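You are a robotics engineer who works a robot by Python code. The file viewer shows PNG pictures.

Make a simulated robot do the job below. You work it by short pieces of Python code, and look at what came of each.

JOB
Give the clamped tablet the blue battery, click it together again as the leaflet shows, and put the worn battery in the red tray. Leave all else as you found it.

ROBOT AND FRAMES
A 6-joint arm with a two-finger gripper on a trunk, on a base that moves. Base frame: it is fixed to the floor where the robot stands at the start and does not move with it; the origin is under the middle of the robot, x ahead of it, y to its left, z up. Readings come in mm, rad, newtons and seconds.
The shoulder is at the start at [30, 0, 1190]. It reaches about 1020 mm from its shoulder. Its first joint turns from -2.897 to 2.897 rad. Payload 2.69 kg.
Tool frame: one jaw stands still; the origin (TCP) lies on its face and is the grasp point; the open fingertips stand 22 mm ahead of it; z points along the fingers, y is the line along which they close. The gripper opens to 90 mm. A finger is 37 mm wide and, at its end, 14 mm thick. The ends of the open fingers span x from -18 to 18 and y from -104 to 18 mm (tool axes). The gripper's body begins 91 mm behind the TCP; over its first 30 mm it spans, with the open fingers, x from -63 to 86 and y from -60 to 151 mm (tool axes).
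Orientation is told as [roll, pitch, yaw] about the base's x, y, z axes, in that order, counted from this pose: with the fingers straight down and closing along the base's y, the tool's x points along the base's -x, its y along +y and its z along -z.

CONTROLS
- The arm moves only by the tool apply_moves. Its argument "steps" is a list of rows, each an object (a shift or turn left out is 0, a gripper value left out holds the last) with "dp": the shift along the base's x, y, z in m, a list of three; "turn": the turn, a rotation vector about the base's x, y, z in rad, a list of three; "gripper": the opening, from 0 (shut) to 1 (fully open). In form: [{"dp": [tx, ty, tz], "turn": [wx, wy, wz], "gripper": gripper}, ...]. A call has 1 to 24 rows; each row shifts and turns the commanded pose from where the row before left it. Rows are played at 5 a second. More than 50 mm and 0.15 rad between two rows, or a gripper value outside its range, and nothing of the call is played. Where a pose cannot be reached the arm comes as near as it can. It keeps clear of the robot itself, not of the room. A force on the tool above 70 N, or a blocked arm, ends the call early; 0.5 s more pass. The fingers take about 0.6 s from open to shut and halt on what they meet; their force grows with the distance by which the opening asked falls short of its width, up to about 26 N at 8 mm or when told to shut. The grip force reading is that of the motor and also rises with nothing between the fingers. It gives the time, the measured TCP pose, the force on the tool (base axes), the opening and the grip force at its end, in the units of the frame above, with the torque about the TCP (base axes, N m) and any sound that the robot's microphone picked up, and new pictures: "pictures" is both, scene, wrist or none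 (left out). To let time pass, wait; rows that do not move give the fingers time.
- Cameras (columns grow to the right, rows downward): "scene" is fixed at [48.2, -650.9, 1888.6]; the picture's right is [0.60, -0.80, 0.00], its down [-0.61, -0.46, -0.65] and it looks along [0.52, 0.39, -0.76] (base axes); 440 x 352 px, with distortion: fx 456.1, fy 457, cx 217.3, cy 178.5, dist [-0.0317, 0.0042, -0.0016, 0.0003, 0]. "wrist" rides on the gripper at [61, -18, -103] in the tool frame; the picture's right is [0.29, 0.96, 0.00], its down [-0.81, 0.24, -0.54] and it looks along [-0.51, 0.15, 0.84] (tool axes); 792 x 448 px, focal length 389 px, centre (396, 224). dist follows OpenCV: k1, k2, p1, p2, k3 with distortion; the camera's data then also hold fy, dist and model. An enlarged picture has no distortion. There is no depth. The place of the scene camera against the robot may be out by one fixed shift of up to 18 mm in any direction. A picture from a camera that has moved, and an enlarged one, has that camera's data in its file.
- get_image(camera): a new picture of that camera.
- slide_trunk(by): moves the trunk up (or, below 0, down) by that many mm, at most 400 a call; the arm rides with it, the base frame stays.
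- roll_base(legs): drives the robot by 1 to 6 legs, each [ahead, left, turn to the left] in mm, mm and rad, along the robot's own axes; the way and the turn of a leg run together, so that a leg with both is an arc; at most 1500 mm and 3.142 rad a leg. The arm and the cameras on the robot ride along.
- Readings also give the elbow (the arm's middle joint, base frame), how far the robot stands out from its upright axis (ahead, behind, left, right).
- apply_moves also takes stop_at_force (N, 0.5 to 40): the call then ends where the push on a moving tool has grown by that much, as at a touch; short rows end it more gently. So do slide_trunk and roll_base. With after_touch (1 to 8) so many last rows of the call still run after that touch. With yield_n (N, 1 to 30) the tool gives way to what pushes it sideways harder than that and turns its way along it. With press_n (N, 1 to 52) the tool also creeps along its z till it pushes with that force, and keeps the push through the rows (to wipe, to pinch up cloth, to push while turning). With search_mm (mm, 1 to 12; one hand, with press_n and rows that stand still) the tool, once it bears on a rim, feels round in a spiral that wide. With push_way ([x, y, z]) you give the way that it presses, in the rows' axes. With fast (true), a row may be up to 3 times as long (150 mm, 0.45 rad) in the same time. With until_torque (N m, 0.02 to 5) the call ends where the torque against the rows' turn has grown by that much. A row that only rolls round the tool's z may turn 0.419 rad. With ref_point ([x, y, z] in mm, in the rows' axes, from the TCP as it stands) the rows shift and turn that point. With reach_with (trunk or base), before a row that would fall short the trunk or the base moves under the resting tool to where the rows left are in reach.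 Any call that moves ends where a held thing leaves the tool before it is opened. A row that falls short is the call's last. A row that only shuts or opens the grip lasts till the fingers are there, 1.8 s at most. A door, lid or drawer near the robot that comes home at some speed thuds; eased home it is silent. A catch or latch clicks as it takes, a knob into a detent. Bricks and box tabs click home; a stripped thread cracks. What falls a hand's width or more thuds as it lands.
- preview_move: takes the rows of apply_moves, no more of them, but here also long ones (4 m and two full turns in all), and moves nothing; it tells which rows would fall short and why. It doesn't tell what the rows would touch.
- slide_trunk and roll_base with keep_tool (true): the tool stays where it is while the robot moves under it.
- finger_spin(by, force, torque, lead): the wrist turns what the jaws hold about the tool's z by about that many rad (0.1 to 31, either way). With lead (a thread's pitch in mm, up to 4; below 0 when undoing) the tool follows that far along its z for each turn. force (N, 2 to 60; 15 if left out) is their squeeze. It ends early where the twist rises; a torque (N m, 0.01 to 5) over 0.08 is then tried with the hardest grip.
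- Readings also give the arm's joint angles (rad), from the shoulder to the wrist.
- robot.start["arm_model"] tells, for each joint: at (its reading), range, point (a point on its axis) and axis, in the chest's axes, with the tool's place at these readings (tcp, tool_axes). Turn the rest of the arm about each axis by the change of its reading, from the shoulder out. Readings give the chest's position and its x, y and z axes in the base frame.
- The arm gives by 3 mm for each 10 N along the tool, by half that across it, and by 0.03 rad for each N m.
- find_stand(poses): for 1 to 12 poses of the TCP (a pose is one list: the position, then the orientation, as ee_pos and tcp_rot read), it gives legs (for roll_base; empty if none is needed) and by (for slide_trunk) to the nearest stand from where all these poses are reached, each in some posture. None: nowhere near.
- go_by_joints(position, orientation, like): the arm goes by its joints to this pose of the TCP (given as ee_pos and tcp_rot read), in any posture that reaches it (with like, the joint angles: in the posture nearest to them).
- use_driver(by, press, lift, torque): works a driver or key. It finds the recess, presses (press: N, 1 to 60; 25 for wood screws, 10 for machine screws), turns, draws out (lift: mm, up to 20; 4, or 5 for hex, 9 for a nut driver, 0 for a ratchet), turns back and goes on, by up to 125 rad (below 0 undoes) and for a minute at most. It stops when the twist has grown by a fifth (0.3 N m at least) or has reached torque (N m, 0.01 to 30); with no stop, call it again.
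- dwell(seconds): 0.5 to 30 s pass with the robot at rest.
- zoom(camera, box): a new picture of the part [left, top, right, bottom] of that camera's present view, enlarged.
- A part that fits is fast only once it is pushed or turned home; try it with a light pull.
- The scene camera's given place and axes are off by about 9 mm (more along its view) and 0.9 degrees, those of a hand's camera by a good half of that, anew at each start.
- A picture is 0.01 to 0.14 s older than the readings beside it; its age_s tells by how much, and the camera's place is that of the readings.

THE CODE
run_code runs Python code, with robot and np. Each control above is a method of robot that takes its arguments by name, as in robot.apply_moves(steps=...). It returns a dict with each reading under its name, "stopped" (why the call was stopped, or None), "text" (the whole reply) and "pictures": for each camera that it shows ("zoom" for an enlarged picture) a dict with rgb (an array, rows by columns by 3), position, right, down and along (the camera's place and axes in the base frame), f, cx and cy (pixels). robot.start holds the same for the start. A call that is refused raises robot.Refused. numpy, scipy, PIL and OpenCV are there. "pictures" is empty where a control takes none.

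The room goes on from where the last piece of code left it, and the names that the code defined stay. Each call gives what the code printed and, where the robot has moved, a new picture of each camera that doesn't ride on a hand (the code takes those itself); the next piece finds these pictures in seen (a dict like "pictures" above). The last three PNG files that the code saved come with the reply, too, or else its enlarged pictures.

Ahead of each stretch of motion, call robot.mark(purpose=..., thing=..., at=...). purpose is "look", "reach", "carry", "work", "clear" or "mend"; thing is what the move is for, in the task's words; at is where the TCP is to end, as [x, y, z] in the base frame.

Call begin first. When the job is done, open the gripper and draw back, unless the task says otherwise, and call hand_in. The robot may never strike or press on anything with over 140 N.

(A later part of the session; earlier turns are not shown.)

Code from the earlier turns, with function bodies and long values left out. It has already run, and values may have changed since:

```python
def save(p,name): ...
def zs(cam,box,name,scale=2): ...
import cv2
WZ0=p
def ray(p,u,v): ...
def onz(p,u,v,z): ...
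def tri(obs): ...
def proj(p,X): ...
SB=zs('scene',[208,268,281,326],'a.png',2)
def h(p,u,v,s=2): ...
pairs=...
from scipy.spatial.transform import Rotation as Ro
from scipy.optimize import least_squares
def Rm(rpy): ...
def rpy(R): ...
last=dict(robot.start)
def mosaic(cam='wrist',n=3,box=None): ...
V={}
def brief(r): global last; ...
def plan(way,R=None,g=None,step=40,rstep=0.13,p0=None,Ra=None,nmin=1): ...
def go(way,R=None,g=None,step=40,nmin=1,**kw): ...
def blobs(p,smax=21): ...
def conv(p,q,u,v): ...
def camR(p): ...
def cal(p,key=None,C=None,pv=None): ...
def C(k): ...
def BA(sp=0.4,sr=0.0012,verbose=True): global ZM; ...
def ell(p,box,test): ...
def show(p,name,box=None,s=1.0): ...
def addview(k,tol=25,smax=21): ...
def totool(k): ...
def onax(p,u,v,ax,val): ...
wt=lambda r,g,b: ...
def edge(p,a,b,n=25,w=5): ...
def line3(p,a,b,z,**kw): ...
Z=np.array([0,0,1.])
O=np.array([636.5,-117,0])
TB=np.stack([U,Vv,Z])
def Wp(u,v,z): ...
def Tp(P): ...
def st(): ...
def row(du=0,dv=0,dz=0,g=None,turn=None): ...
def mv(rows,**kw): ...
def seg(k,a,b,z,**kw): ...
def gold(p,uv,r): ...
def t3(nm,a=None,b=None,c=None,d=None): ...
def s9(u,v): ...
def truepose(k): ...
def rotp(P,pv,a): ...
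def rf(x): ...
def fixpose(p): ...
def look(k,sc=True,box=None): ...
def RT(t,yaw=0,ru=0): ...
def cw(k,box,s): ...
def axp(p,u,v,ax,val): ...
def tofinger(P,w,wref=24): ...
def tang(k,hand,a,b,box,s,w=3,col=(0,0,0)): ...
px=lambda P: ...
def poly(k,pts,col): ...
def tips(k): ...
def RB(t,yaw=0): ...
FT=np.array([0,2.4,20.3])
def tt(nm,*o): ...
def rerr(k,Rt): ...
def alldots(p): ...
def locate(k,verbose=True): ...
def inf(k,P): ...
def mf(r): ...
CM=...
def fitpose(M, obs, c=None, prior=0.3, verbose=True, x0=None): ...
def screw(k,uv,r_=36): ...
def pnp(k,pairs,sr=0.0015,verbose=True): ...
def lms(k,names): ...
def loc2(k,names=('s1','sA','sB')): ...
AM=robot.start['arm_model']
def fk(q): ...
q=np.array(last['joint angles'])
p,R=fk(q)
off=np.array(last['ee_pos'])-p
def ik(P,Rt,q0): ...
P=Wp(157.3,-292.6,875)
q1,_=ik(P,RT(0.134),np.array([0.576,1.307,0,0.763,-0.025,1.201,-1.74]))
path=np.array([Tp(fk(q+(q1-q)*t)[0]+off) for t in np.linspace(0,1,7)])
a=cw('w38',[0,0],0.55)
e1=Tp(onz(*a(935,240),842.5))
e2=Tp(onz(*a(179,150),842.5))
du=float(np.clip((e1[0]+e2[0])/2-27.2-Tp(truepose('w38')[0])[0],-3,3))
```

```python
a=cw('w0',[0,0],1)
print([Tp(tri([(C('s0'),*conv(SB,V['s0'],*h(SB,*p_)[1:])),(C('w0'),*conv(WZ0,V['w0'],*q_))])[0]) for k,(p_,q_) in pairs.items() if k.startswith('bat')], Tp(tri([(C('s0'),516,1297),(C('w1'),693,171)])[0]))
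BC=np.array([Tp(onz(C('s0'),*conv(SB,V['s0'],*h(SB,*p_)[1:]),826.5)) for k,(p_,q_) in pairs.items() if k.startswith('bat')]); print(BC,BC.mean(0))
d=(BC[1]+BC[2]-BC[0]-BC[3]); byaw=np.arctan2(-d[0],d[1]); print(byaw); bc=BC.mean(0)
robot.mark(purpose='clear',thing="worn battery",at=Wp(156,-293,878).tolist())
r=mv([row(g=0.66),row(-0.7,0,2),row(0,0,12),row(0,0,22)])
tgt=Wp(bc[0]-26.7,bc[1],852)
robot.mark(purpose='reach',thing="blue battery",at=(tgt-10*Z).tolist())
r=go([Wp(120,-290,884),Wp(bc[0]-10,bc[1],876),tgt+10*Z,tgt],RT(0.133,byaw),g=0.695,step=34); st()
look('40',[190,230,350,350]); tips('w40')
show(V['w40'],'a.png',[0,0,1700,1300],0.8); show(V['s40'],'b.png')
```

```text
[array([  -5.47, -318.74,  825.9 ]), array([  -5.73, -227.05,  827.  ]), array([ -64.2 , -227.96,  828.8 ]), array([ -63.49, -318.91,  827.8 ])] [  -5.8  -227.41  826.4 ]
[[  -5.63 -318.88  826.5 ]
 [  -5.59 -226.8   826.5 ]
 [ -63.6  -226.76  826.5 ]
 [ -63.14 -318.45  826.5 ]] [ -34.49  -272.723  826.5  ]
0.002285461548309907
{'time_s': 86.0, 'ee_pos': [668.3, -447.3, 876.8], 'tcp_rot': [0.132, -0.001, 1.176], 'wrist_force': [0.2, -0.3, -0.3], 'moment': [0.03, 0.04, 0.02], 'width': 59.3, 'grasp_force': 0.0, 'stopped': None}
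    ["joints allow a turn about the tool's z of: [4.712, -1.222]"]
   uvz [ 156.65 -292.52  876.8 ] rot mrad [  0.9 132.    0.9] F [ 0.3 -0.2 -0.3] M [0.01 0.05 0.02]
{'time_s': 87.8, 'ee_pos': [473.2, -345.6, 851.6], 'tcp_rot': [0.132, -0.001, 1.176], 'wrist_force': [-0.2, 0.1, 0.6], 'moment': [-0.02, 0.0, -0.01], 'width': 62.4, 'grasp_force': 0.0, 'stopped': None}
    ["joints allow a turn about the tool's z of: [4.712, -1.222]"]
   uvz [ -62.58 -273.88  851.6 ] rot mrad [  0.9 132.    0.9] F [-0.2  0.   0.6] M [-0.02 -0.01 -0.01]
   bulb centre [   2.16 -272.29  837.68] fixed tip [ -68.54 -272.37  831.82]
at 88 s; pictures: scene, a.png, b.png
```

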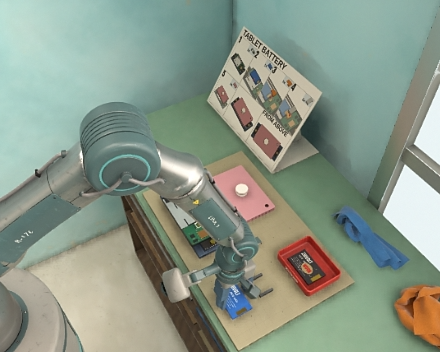

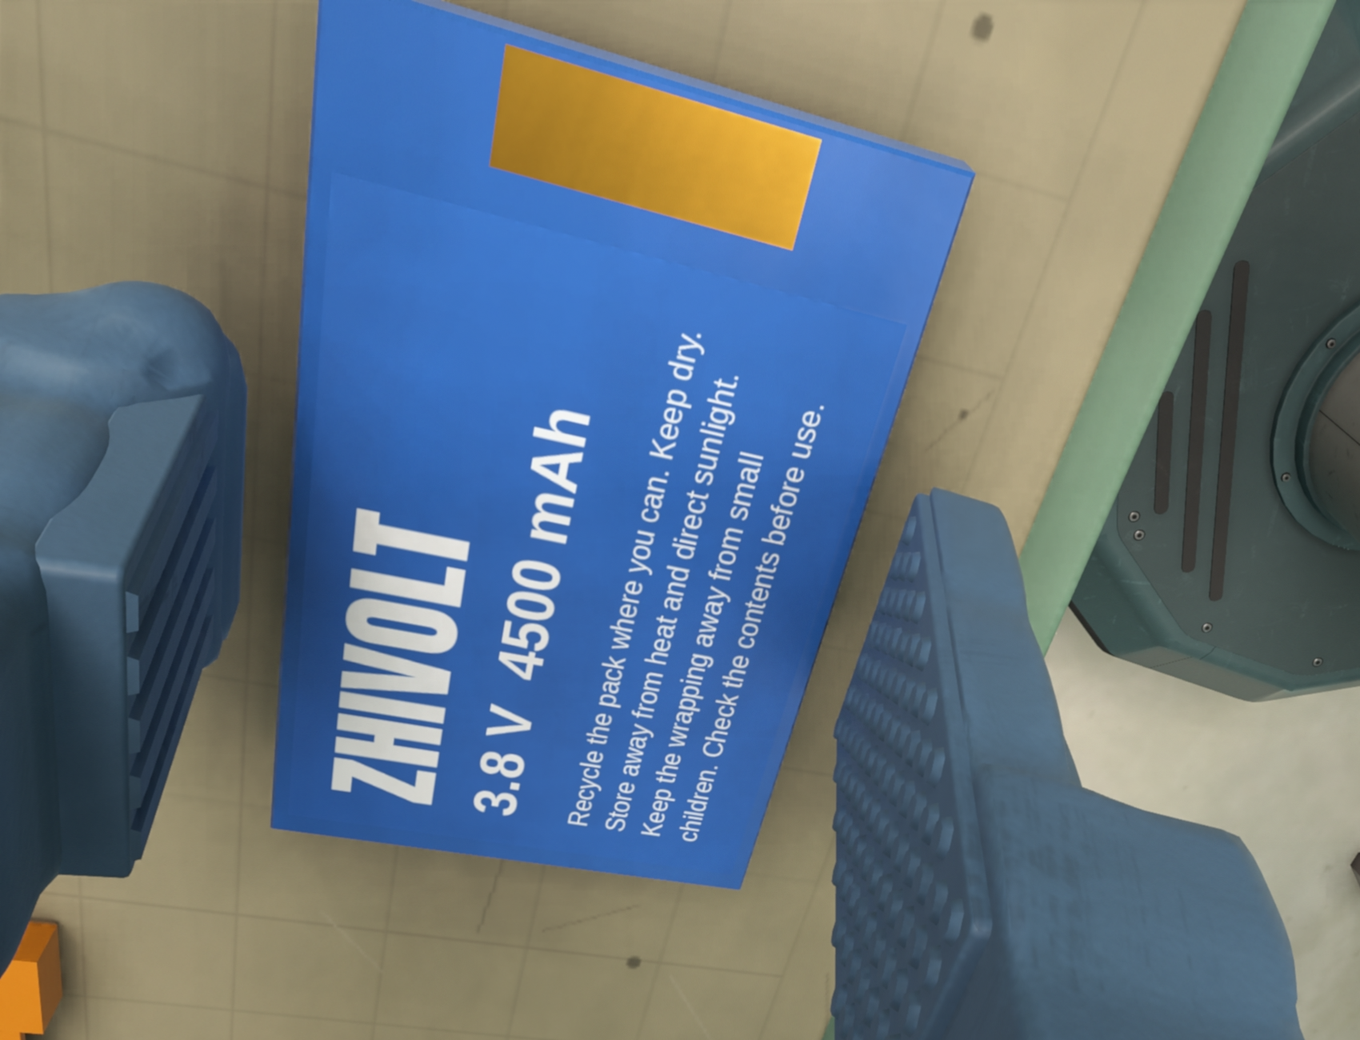

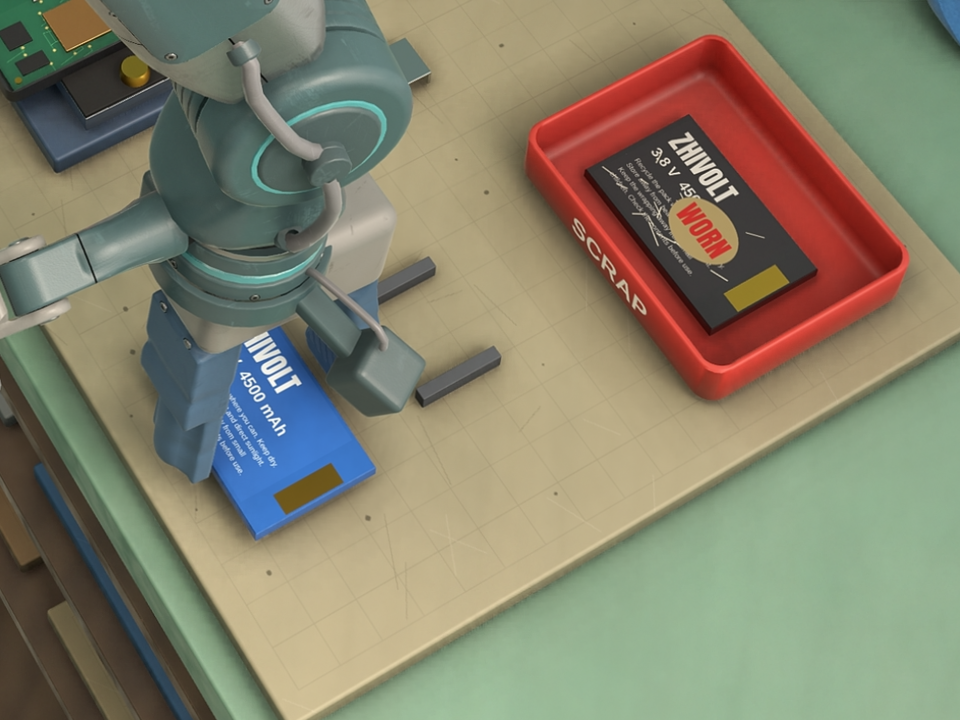

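```python
def quad(k,cs,box,s,w=5,m=0.15):
    # refine a quadrilateral's corners from its edges
    p=V[k]; cs=[np.array(cw(k,box,s)(*c_)[1:]) for c_ in cs]; L=[]
    for i in range(4):
        A,B_=cs[i],cs[(i+1)%4]; e=edge(p,A+(B_-A)*m,B_+(A-B_)*m,w=w).astype(np.float32); vx,vy,x,y=cv2.fitLine(e,cv2.DIST_L1,0,.01,.001).ravel(); L.append(np.array([vy,-vx,vx*y-vy*x],float))
    out=[np.cross(L[i-1],L[i]) for i in range(4)]; return [o[:2]/o[2] for o in out]
a=cw('w35',[0,0],0.7)
px35=quad('w35',[(464,66),(751,151),(724,250),(448,177)],[0,0],0.7)+[a(*c_)[1:] for c_ in[(889,182),(666,815),(246,764)]]
BM=np.array([Tp(onz(C('w35'),*c_,846.8)) for c_ in px35]); print(BM)
a=cw('w40',[0,0],0.8)
px=quad('w40',[(506,44),(822,139),(793,250),(489,166)],[0,0],0.8)+[a(*c_)[1:] for c_ in[(975,175),(741,889),(271,827)]]
x=fitpose(BM,[(i,C('w40'),*c_) for i,c_ in enumerate(px)],[0,20.7,846.8],prior=0.001)
want=Tp(truepose('w35')[0])+x[:3]; now=Tp(truepose('w40')[0]); print('want',want,'now',now,want-now,rerr('w40',RT(0.133,x[5]))*1e3)
```

```text
[[ 14.2  -23.93 846.8 ]
 [-13.84 -23.89 846.8 ]
 [-13.8  -13.77 846.8 ]
 [ 14.23 -13.84 846.8 ]
 [-28.5  -24.78 846.8 ]
 [-28.06  65.6  846.8 ]
 [ 28.82  65.53 846.8 ]]
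shift [ -36.732 -294.012  -17.568] turn mrad [0.994 0.022 2.671] rms px 1.01
want [ -60.812 -273.122  844.962] now [ -63.53 -272.39  851.64] [ 2.718 -0.732 -6.678] [-1.18   2.822  1.375]
at 88 s; pictures: none, as the robot has not moved
```

```python
r=mv([row(0.8,-0.4,-3.5,turn=[0,0.002,0.001]),row(1.5,-0.3,-3.3)])
def batpose(k,x0,prior=0.001):
    p=C(k); Q=(BM-[0,20.7,846.8])@Ro.from_rotvec(x0[3:]).as_matrix().T+[0,20.7,846.8]+x0[:3]; uv=proj(p,Q@TB+O)
    im=p['rgb'].astype(int); x1,y1=np.maximum(uv[:4].min(0).astype(int)-60,0); x2,y2=uv[:4].max(0).astype(int)+60
    sub=im[y1:y2,x1:x2]; m=((sub[...,0]>sub[...,2]*1.8)&(sub[...,0]>sub[...,1])).astype(np.uint8)
    c_=max(cv2.findContours(m,cv2.RETR_EXTERNAL,cv2.CHAIN_APPROX_NONE)[0],key=cv2.contourArea); q_=cv2.approxPolyDP(c_,12,True)[:,0]+[x1,y1]
    cs=[q_[np.linalg.norm(q_-u_,axis=1).argmin()] for u_ in uv[:4]]; pc=quad(k,cs,[0,0],1)
    x=fitpose(BM,[(i,p,*c_) for i,c_ in enumerate(pc)],[0,20.7,846.8],prior=0.001,verbose=False,x0=x0)
    T_=lambda P:proj(p,((np.array(P)-[0,20.7,846.8])@Ro.from_rotvec(x[3:]).as_matrix().T+[0,20.7,846.8]+x[:3])@TB+O)
    def ln(A,B_):
        e=edge(p,T_(A),T_(B_),w=8).astype(np.float32); vx,vy,xx,yy=cv2.fitLine(e,cv2.DIST_L1,0,.01,.001).ravel(); return np.array([vy,-vx,vx*yy-vy*xx],float)
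    far=ln([-25,65.6,846.8],[25,65.6,846.8])
    for u_ in(-28.2,28.8):
        o=np.cross(far,ln([u_,44,846.8],[u_,63,846.8])); pc.append(o[:2]/o[2])
    return fitpose(BM,[(i,p,*c_) for i,c_ in zip([0,1,2,3,5,6],pc)],[0,20.7,846.8],prior=prior,x0=x)
look('41',False); xb=batpose('w41',x); d=Tp(truepose('w35')[0])+xb[:3]-Tp(truepose('w41')[0]); print('left to go',d,rerr('w41',RT(0.133,xb[5]))*1e3)
show(V['w41'],'a.png',[0,0,1700,1300],0.7)
```

```text
{'time_s': 88.7, 'ee_pos': [474.6, -345.9, 845.1], 'tcp_rot': [0.133, -0.001, 1.176], 'wrist_force': [-0.3, 0.6, 0.6], 'moment': [-0.04, 0.01, 0.03], 'width': 62.4, 'grasp_force': 0.0, 'stopped': None}
    ["joints allow a turn about the tool's z of: [4.712, -1.222]"]
   uvz [ -61.17 -273.62  845.1 ] rot mrad [  0.9 133.    0.9] F [-0.5  0.4  0.6] M [-0.04 -0.01  0.03]
shift [ -35.345 -295.151  -17.396] turn mrad [ 1.308 -0.214 -0.5  ] rms px 1.21
left to go [ 1.415 -0.801  0.304] [-3.617  1.213  0.021]
at 89 s; pictures: scene, a.png
```

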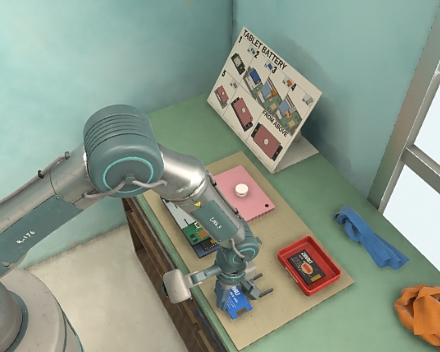

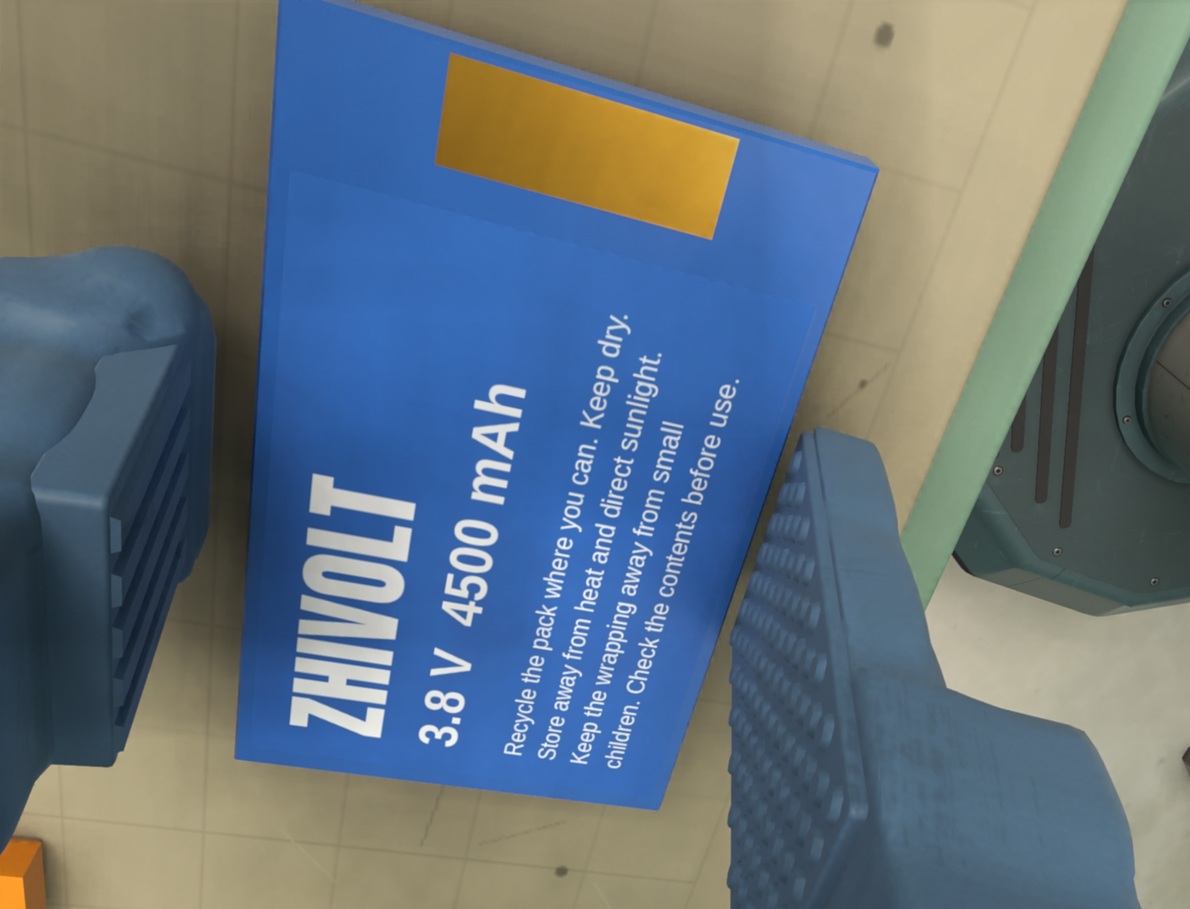

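```python
r=mv([row(1.3,-0.7,0.3),row(),row(g=0.6),row(),row(g=0.56),row(),row()])
if 55<r['width']<58 and r['grasp_force']>10:
    robot.mark(purpose='carry',thing="blue battery",at=Wp(-24,21,862.5).tolist())
    r=mv([row(0,0,5),row(0,0,15)])
look('42',False); xb2=batpose('w42',xb+[0,0,20,0,0,0],prior=0.02); print('in hand',Tp(truepose('w35')[0])+xb2[:3]-Tp(truepose('w42')[0]))
show(V['w42'],'a.png',[0,0,1700,1300],0.7)
```

```text
{'time_s': 90.4, 'ee_pos': [476.0, -347.2, 845.1], 'tcp_rot': [0.134, -0.004, 1.175], 'wrist_force': [-0.6, 0.1, 0.5], 'moment': [0.0, -0.01, -0.01], 'width': 56.1, 'grasp_force': 15.6, 'stopped': None}
    ['mean force: [-0.15, -0.1, 0.3]', "joints allow a turn about the tool's z of: [4.712, -1.222]"]
   uvz [ -59.38 -274.28  845.1 ] rot mrad [  4.  134.    0.1] F [-0.6 -0.1  0.5] M [ 0.   -0.01 -0.01]
{'time_s': 91.3, 'ee_pos': [476.0, -346.5, 866.0], 'tcp_rot': [0.136, -0.004, 1.175], 'wrist_force': [-1.1, 0.0, -0.4], 'moment': [0.01, 0.05, 0.01], 'width': 56.1, 'grasp_force': 15.2, 'stopped': None}
    ["joints allow a turn about the tool's z of: [4.712, -1.222]"]
   uvz [ -59.65 -273.63  866.  ] rot mrad [  4.  136.    0.1] F [-1.  -0.4 -0.4] M [-0.01  0.05  0.01]
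shift [ -35.599 -295.048    3.42 ] turn mrad [11.272  3.213 -0.2  ] rms px 0.52
in hand [-0.319 -0.228 -0.62 ]
at 91 s; pictures: scene, a.png
```

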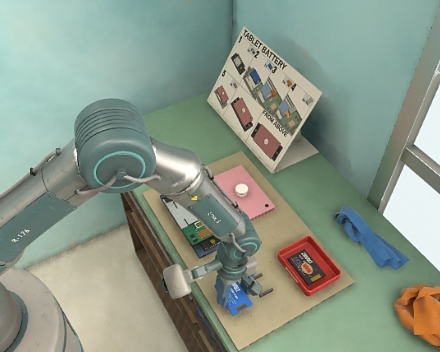

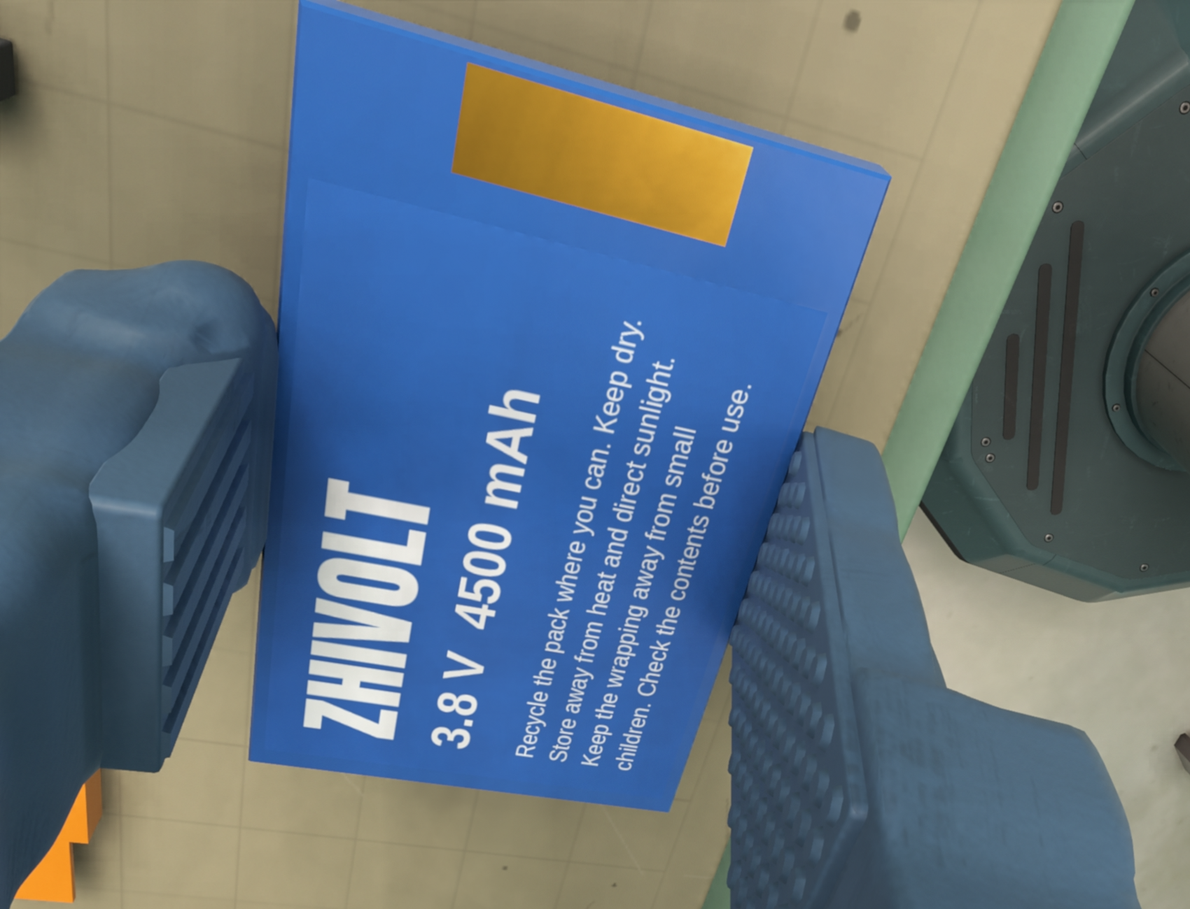

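```python
r=go([Wp(-55,-235,888),Wp(-27,-5,888),Wp(-24,20,878),Wp(-23.8,21,871)],RT(0.133,0,-0.004),step=32); st()
look('43'); 
try:
    loc2('w43'); xb3=batpose('w43',np.array([0,0,8,0,0,0.]),prior=0.02)
except Exception as ex: print(ex)
show(V['w43'],'a.png',[0,0,1700,1300],0.7); show(V['s43'],'b.png',[130,320,530,660],2)
```

```text
{'time_s': 94.4, 'ee_pos': [623.8, -90.6, 871.1], 'tcp_rot': [0.133, 0.012, 1.174], 'wrist_force': [-0.4, 0.4, -0.4], 'moment': [0.01, 0.05, -0.01], 'width': 56.1, 'grasp_force': 15.9, 'stopped': None}
    ["joints allow a turn about the tool's z of: [4.189, -1.571]"]
   uvz [-21.89  19.47 871.1 ] rot mrad [-11.9 133.   -1.9] F [-0.5  0.2 -0.4] M [-0.01  0.05 -0.01]
w43 cost 1.1 corr [ 2.091 -0.17  -0.444] [-0.074 -0.425  0.056] true [-22.3   20.9  870.24] [-10.9 132.6  -1.6]
   bulb centre [ 37.18  20.69 855.65] fixed tip [-27.36  20.69 850.44]
shift [ 1.545 -0.487  7.273] turn mrad [-2.442  0.863 -0.814] rms px 0.44
at 94 s; pictures: scene, a.png, b.png
```

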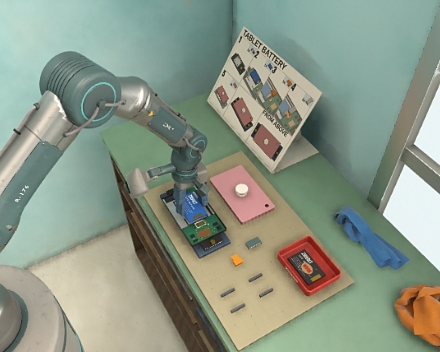

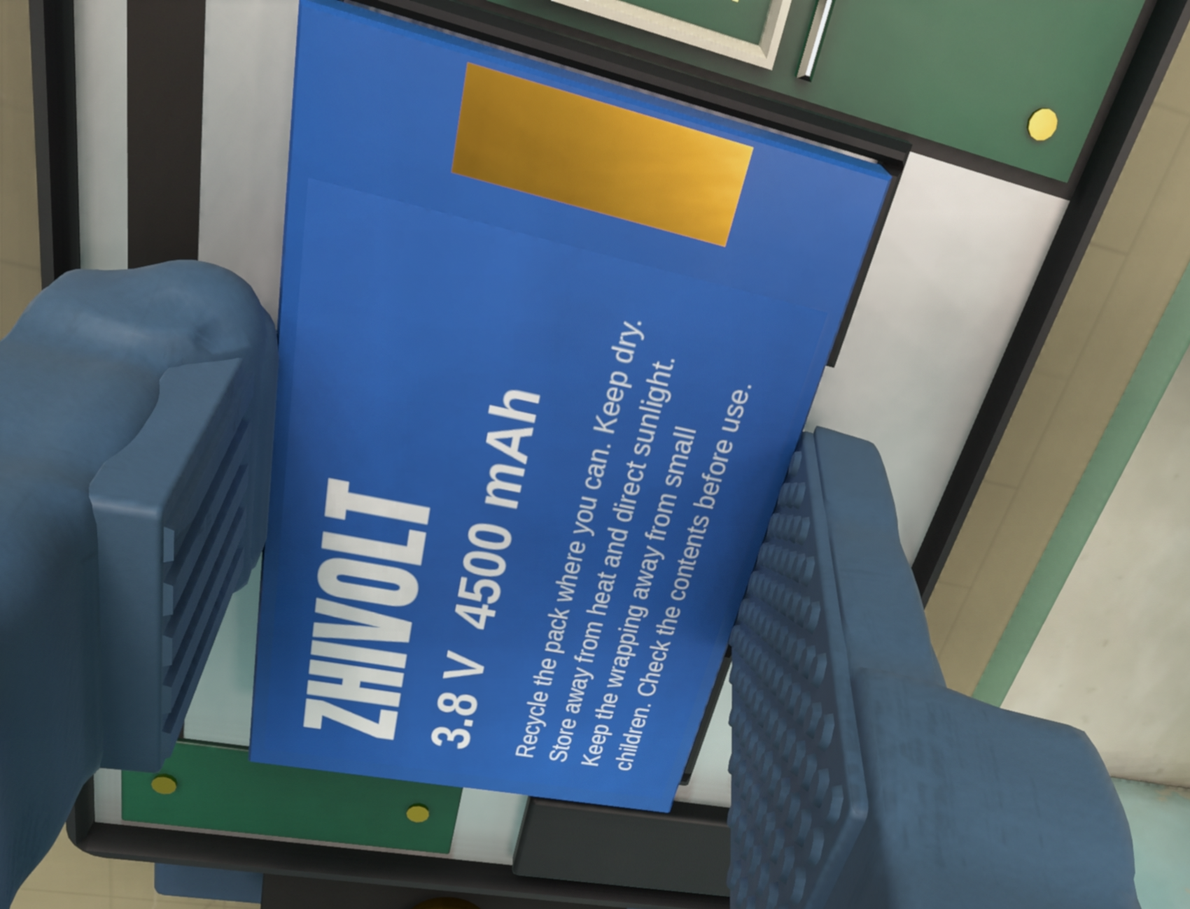

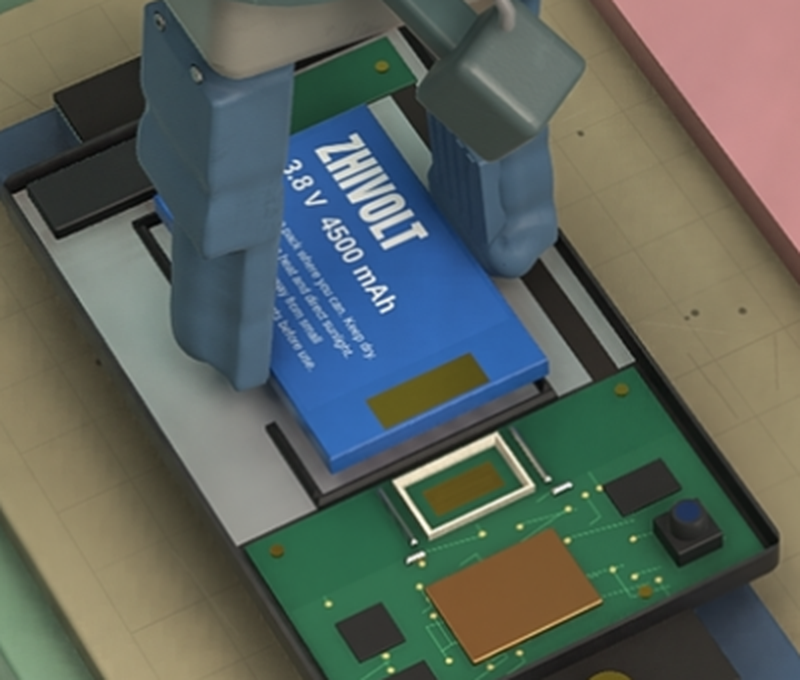

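```python
r=mv([row(-1.8,0.7,-3.2)])
look('44',False); loc2('w44'); xb4=batpose('w44',np.array([0,0,4,0,0,0.]),prior=0.02)
du,dv=-0.25-xb4[0],0.2-xb4[1]
if max(abs(du),abs(dv))<1.0:
    r=mv([row(du,dv,-0.5)]+[row(0,0,-1)]*6,stop_at_force=4)
    look('45'); loc2('w45'); xb5=batpose('w45',np.zeros(6),prior=0.02)
    show(V['w45'],'a.png',[0,0,1700,1300],0.7); show(V['s45'],'b.png',[130,320,530,660],2)
else: show(V['w44'],'a.png',[0,0,1700,1300],0.5)
```

```text
{'time_s': 95.0, 'ee_pos': [622.9, -89.3, 866.4], 'tcp_rot': [0.133, 0.012, 1.174], 'wrist_force': [-0.5, -0.6, -0.1], 'moment': [0.0, 0.0, -0.02], 'width': 56.1, 'grasp_force': 15.8, 'stopped': None}
    ["joints allow a turn about the tool's z of: [4.189, -1.571]"]
   uvz [-23.23  20.32 866.4 ] rot mrad [-11.9 133.   -1.9] F [-0.2 -0.7 -0.1] M [ 0.    0.   -0.02]
w44 cost 0.3 corr [-0.232 -0.631 -0.796] [-0.223 -0.091 -0.052] true [-23.9   21.24 866.26] [-11.  132.2  -1.7]
   bulb centre [ 35.58  21.02 851.69] fixed tip [-28.96  21.03 846.46]
shift [-0.072 -0.164  3.416] turn mrad [-1.677 -6.902 -0.723] rms px 0.56
{'time_s': 96.5, 'ee_pos': [621.7, -86.6, 863.8], 'tcp_rot': [0.131, 0.01, 1.174], 'wrist_force': [0.8, 0.1, 0.8], 'moment': [0.02, -0.03, -0.01], 'width': 56.1, 'grasp_force': 16.1, 'stopped': "stopped in row 5: the force on the tool changed by as much as was asked; the commanded pose now lies on the row's line, as far along as the tool got"}
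    ["joints allow a turn about the tool's z of: [4.189, -1.571]", "stopped in row 5: the force on the tool changed by as much as was asked; the commanded pose now lies on the row's line, as far along as the tool got"]
   uvz [-25.37  22.35 863.8 ] rot mrad [ -9.9 131.   -1.8] F [0.7 0.4 0.8] M [ 0.03 -0.02 -0.01]
w45 cost 0.5 corr [-0.015  0.46  -0.651] [-0.651  0.114 -1.275] true [-24.69  21.9  863.49] [ -7.3 130.1  -1.7]
   bulb centre [ 34.83  21.72 849.04] fixed tip [-29.7   21.76 843.67]
shift [-0.796  0.543  0.59 ] turn mrad [-0.46  -2.543 -1.336] rms px 0.67
at 97 s; pictures: scene, a.png, b.png
```

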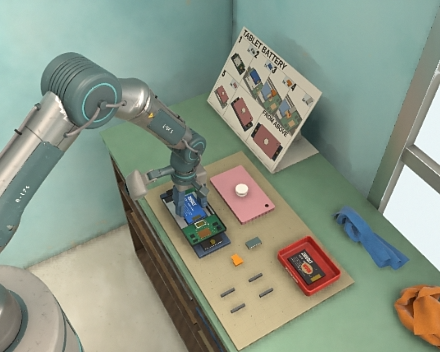

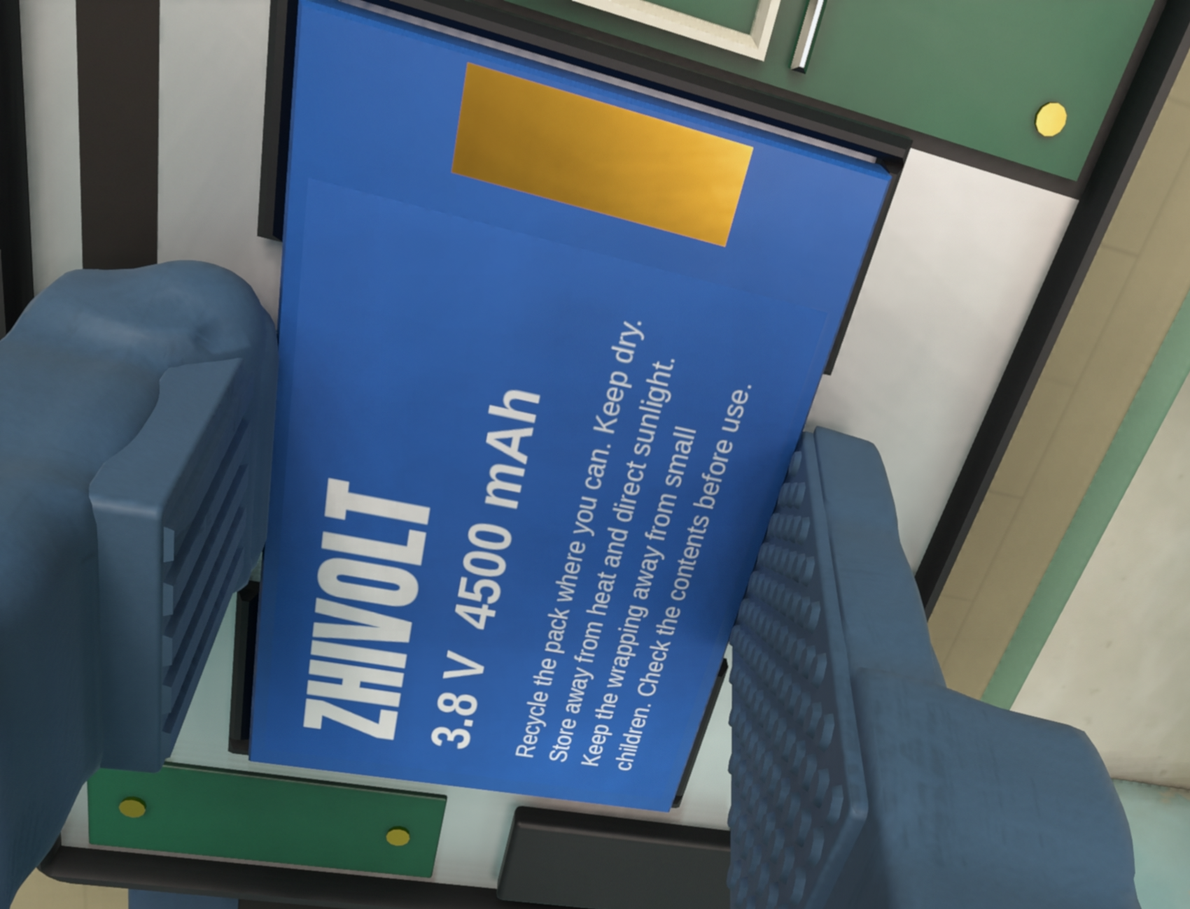

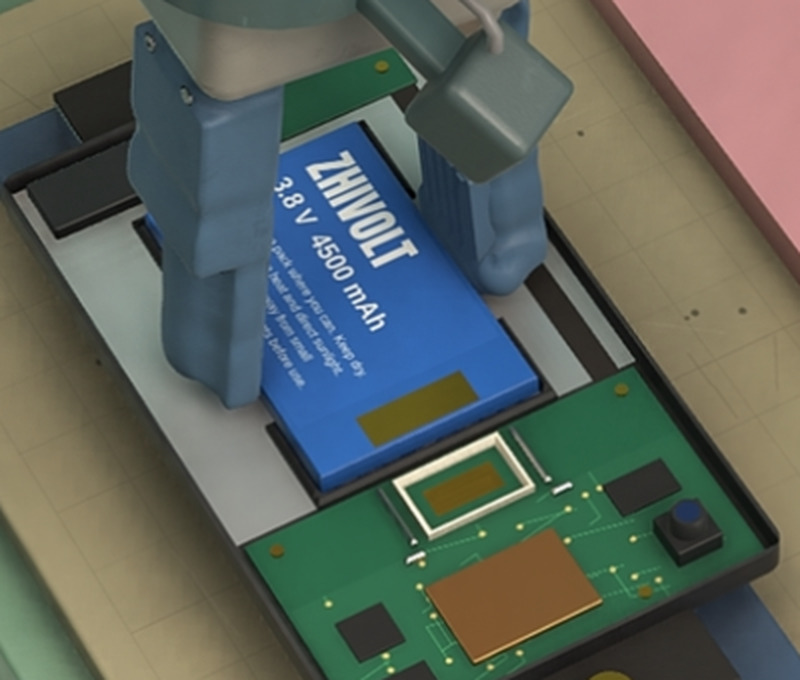

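```python
robot.mark(purpose='work',thing="blue battery",at=Wp(-24,21.3,862.5).tolist())
r=mv([row(0.6,-0.5,0),row(0,0,-1.2),row(0,0,-1.2),row(0,0,-1.0),row(),row()]); mf(r)
look('46'); loc2('w46'); xb5=batpose('w46',np.zeros(6),prior=0.02)
show(V['w46'],'a.png',[0,0,1700,1300],0.7)
```

```text
{'time_s': 97.8, 'ee_pos': [622.3, -88.0, 863.8], 'tcp_rot': [0.13, 0.004, 1.175], 'wrist_force': [-1.5, 0.1, 5.7], 'moment': [0.19, -0.14, -0.01], 'width': 56.1, 'grasp_force': 15.8, 'stopped': None}
    ['mean force: [-0.98, 0.5, 5.49]', "joints allow a turn about the tool's z of: [4.189, -1.571]"]
   uvz [-24.28  21.29 863.8 ] rot mrad [ -4.  130.   -0.4] F [-1.4 -0.5  5.7] M [ 0.23 -0.06 -0.01]
   mean uvz [-1.097  0.084  5.49 ]
w46 cost 0.6 corr [ 0.003  0.177 -1.171] [-0.589  0.228 -1.274] true [-23.89  21.47 862.94] [ -3.7 128.6  -1.3]
   bulb centre [ 35.65  21.36 848.58] fixed tip [-28.87  21.4  843.11]
shift [0.014 0.164 0.167] turn mrad [ 8.568 -3.31  -0.967] rms px 0.75
at 98 s; pictures: scene, a.png
```

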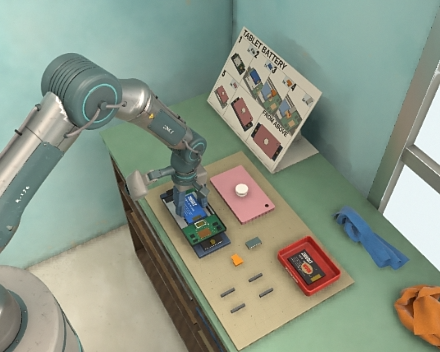

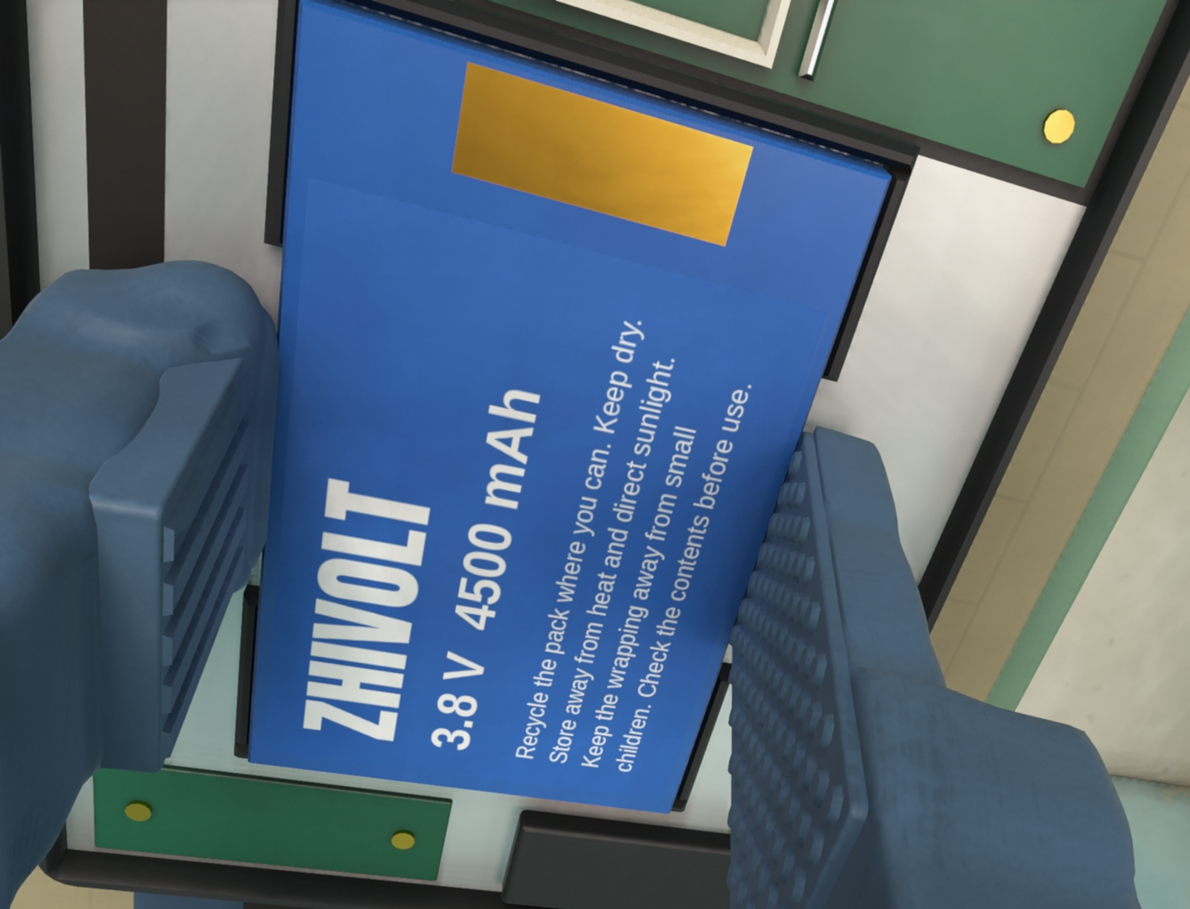

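```python
r=mv([row(0,-0.5,-0.6,turn=[0.008,0,0]),row(0,0,-0.8),row(),row(),row()]); mf(r)
look('47',False); loc2('w47'); xb5=batpose('w47',np.zeros(6),prior=0.02)
show(V['w47'],'a.png',[0,0,1700,1300],0.7)
```

```text
{'time_s': 98.9, 'ee_pos': [622.3, -88.0, 863.7], 'tcp_rot': [0.13, 0.004, 1.175], 'wrist_force': [-0.6, 0.5, 8.1], 'moment': [0.02, -0.04, 0.01], 'width': 56.1, 'grasp_force': 15.5, 'stopped': None}
    ['mean force: [-1.18, 0.26, 8.34]', "joints allow a turn about the tool's z of: [4.189, -1.571]"]
   uvz [-24.28  21.29 863.7 ] rot mrad [ -4.  130.   -0.4] F [-0.7  0.2  8.1] M [ 0.03 -0.03  0.01]
   mean uvz [-1.189 -0.215  8.34 ]
w47 cost 0.6 corr [ 0.06   0.161 -1.221] [-0.6    0.225 -1.24 ] true [-23.88  21.46 862.9 ] [ -3.3 128.2  -1.3]
   bulb centre [ 35.66  21.35 848.57] fixed tip [-28.86  21.4  843.07]
shift [0.015 0.161 0.141] turn mrad [ 9.159 -3.615 -0.883] rms px 0.69
at 99 s; pictures: scene, a.png
```

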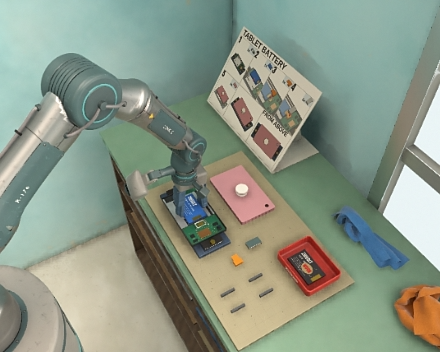

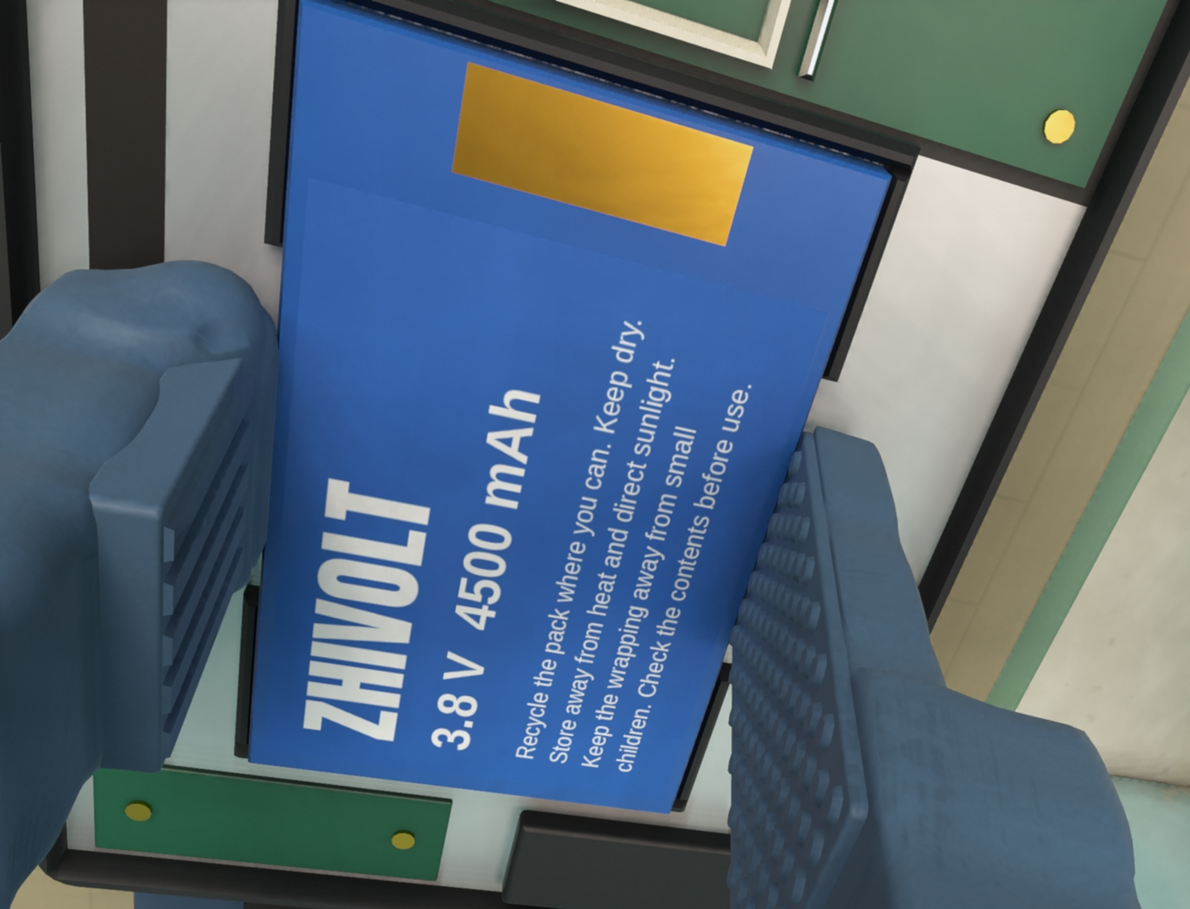

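```python
CM[6:,2]=841.2
a=cw('w32',[480,200],0.8)
xc=fitpose(CM,[(i,*a(*q_)) for i,q_ in[(0,(199,237)),(1,(322,262)),(2,(279,441)),(4,(444,307)),(5,(407,435)),(6,(194,216)),(7,(314,237))]],[0,-31.75,848.7],prior=0.001)
b=cw('s36',[0,0],1); print([Tp(onz(C('s36'),u_+460,v_+549,821.4)) for u_,v_ in[(84,212),(119,194),(159,241),(114,264)]])
robot.mark(purpose='clear',thing="blue battery",at=Wp(-26,21,890).tolist())
r=mv([row(0,0,3.2,turn=[-0.003,0,0]),row(g=0.68),row(-1.8,0,1.5),row(0,0,8),row(0,0,16)])
look('48'); 
for k in('s33','s48'):
    print(k,[Tp(onz(C(k),*c_,846.8))[:2] for c_ in quad(k,[proj(C(k),Wp(u_,v_,846.8)) for u_,v_ in[(14,-23.7),(-14,-23.7),(-14,-13.7),(14,-13.7)]],[0,0],1,w=2)])
show(V['w48'],'a.png',[0,0,1700,1300],0.7); show(V['s48'],'b.png',[130,320,530,660],2.5)
```

```text
shift [  35.073 -143.346  -28.183] turn mrad [ 0.16  -0.191 14.601] rms px 1.43
[array([  25.07, -163.72,  821.4 ]), array([  43.61, -163.63,  821.4 ]), array([  46.25, -193.35,  821.4 ]), array([  22.78, -193.2 ,  821.4 ])]
{'time_s': 100.6, 'ee_pos': [619.7, -89.7, 887.9], 'tcp_rot': [0.13, 0.004, 1.175], 'wrist_force': [0.7, -0.2, 0.4], 'moment': [0.0, 0.03, -0.01], 'width': 61.5, 'grasp_force': 0.0, 'stopped': None}
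    ["joints allow a turn about the tool's z of: [4.189, -1.571]"]
   uvz [-26.02  18.72 887.9 ] rot mrad [ -4.  130.   -0.4] F [0.7 0.1 0.4] M [-0.01  0.03 -0.01]
s33 [array([ 14.12, -23.98]), array([-13.88, -23.98]), array([-13.88, -13.98]), array([ 14.12, -13.98])]
s48 [array([ 14.25, -23.98]), array([-13.76, -23.98]), array([-13.76, -13.98]), array([ 14.25, -13.98])]
at 101 s; pictures: scene, a.png, b.png
```

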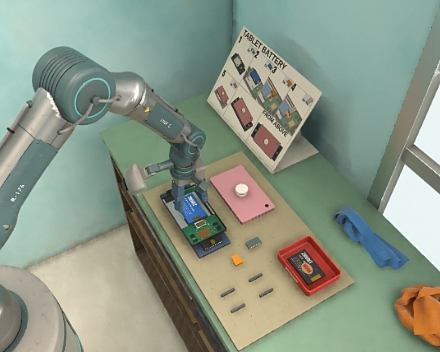

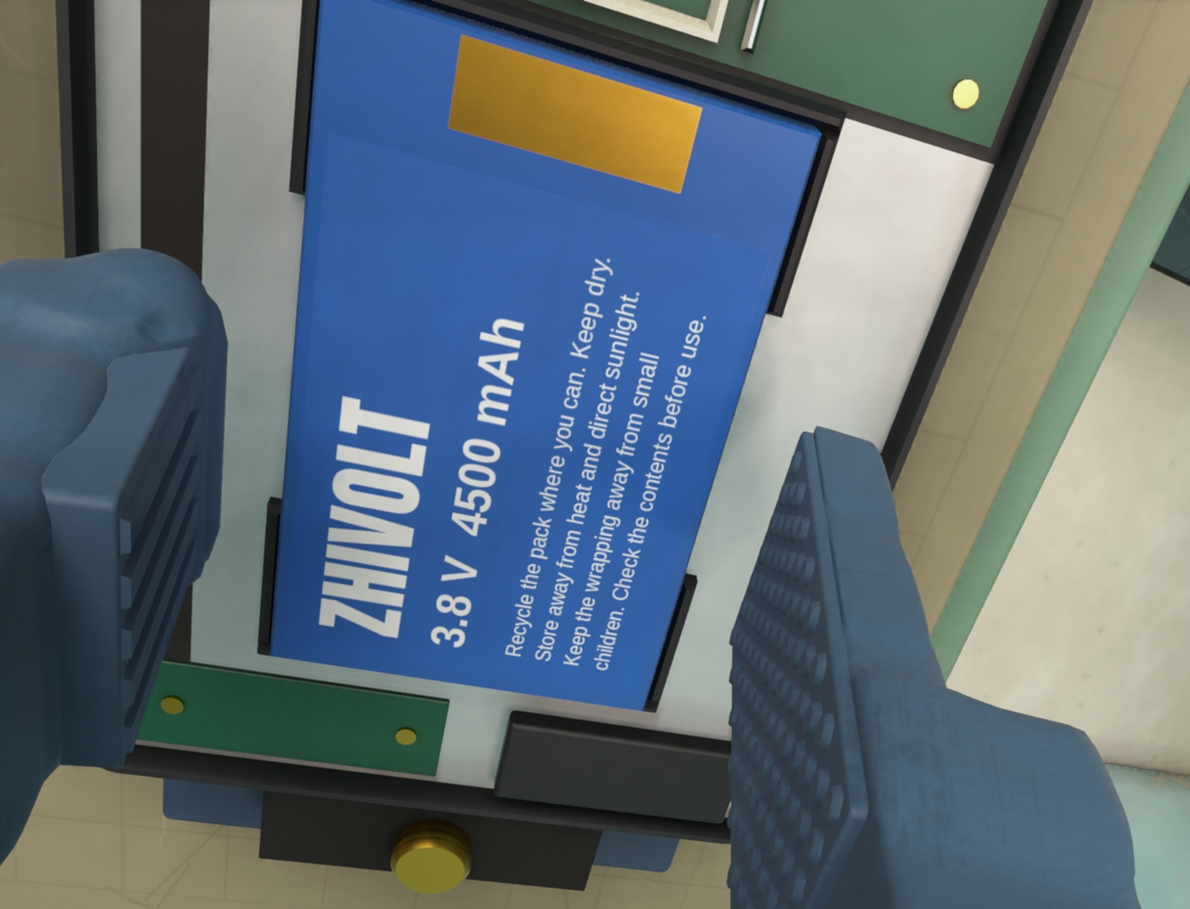

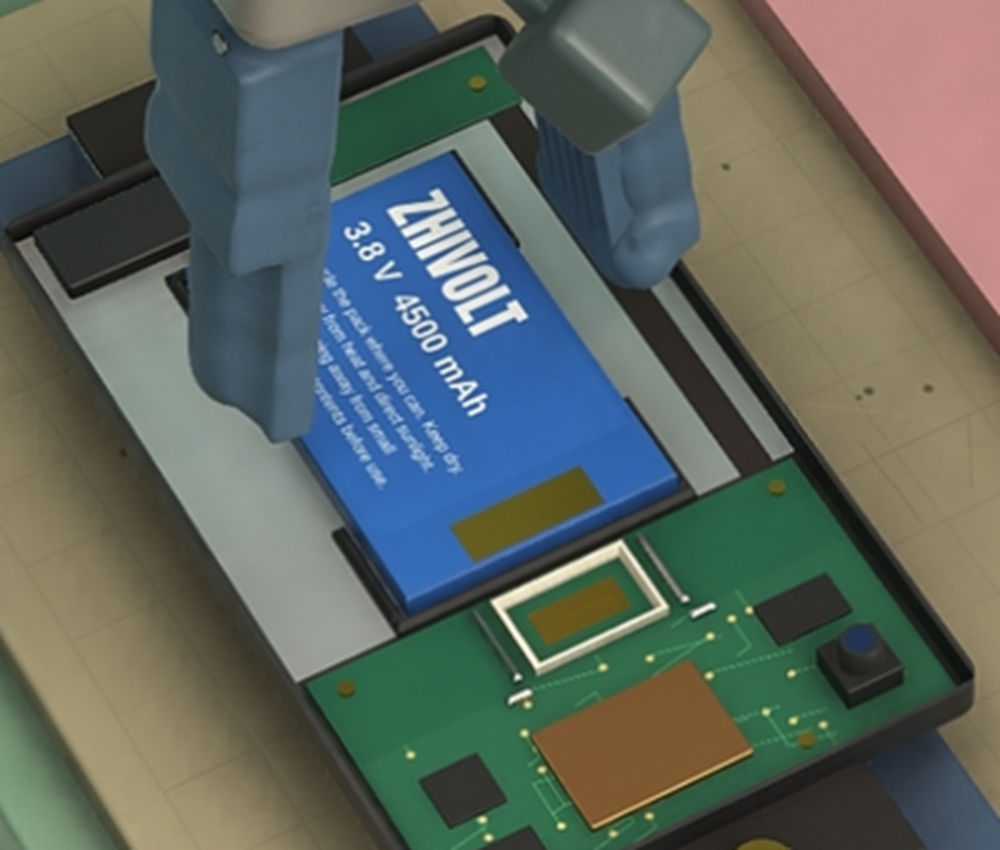

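```python
tgt=Wp(35,-159.5,828)-RB(0.265,0.01)@FT
robot.mark(purpose='reach',thing="orange connector",at=(tgt-8.5*Z).tolist())
rows=plan([Wp(-15,-10,893),Wp(28,-152,885),Wp(35,-167,865),tgt],RB(0.265,0.01),g=0.365,step=22); pv_=robot.preview_move(steps=rows)['text']; print(pv_)
if 'every row' in pv_:
    r=mv(rows)
    look('49',False); tips('w49')
    show(V['w49'],'a.png',[480,300,1300,1000],1.5)
```

```text
every row is in reach
{'time_s': 104.4, 'ee_pos': [604.7, -282.7, 847.2], 'tcp_rot': [0.265, -0.001, -0.381], 'wrist_force': [0.5, 0.6, -0.3], 'moment': [-0.01, 0.03, 0.02], 'width': 33.5, 'grasp_force': 0.2, 'stopped': None}
    ["joints allow a turn about the tool's z of: [3.491, -2.443]"]
   uvz [  34.52 -165.15  847.2 ] rot mrad [  206.9   208.3 -1546.1] F [ 0.2  0.7 -0.3] M [-0.02  0.02  0.02]
   bulb centre [  35.65 -201.36  829.23] fixed tip [  35.06 -158.42  828.23]
at 104 s; pictures: scene, a.png
```

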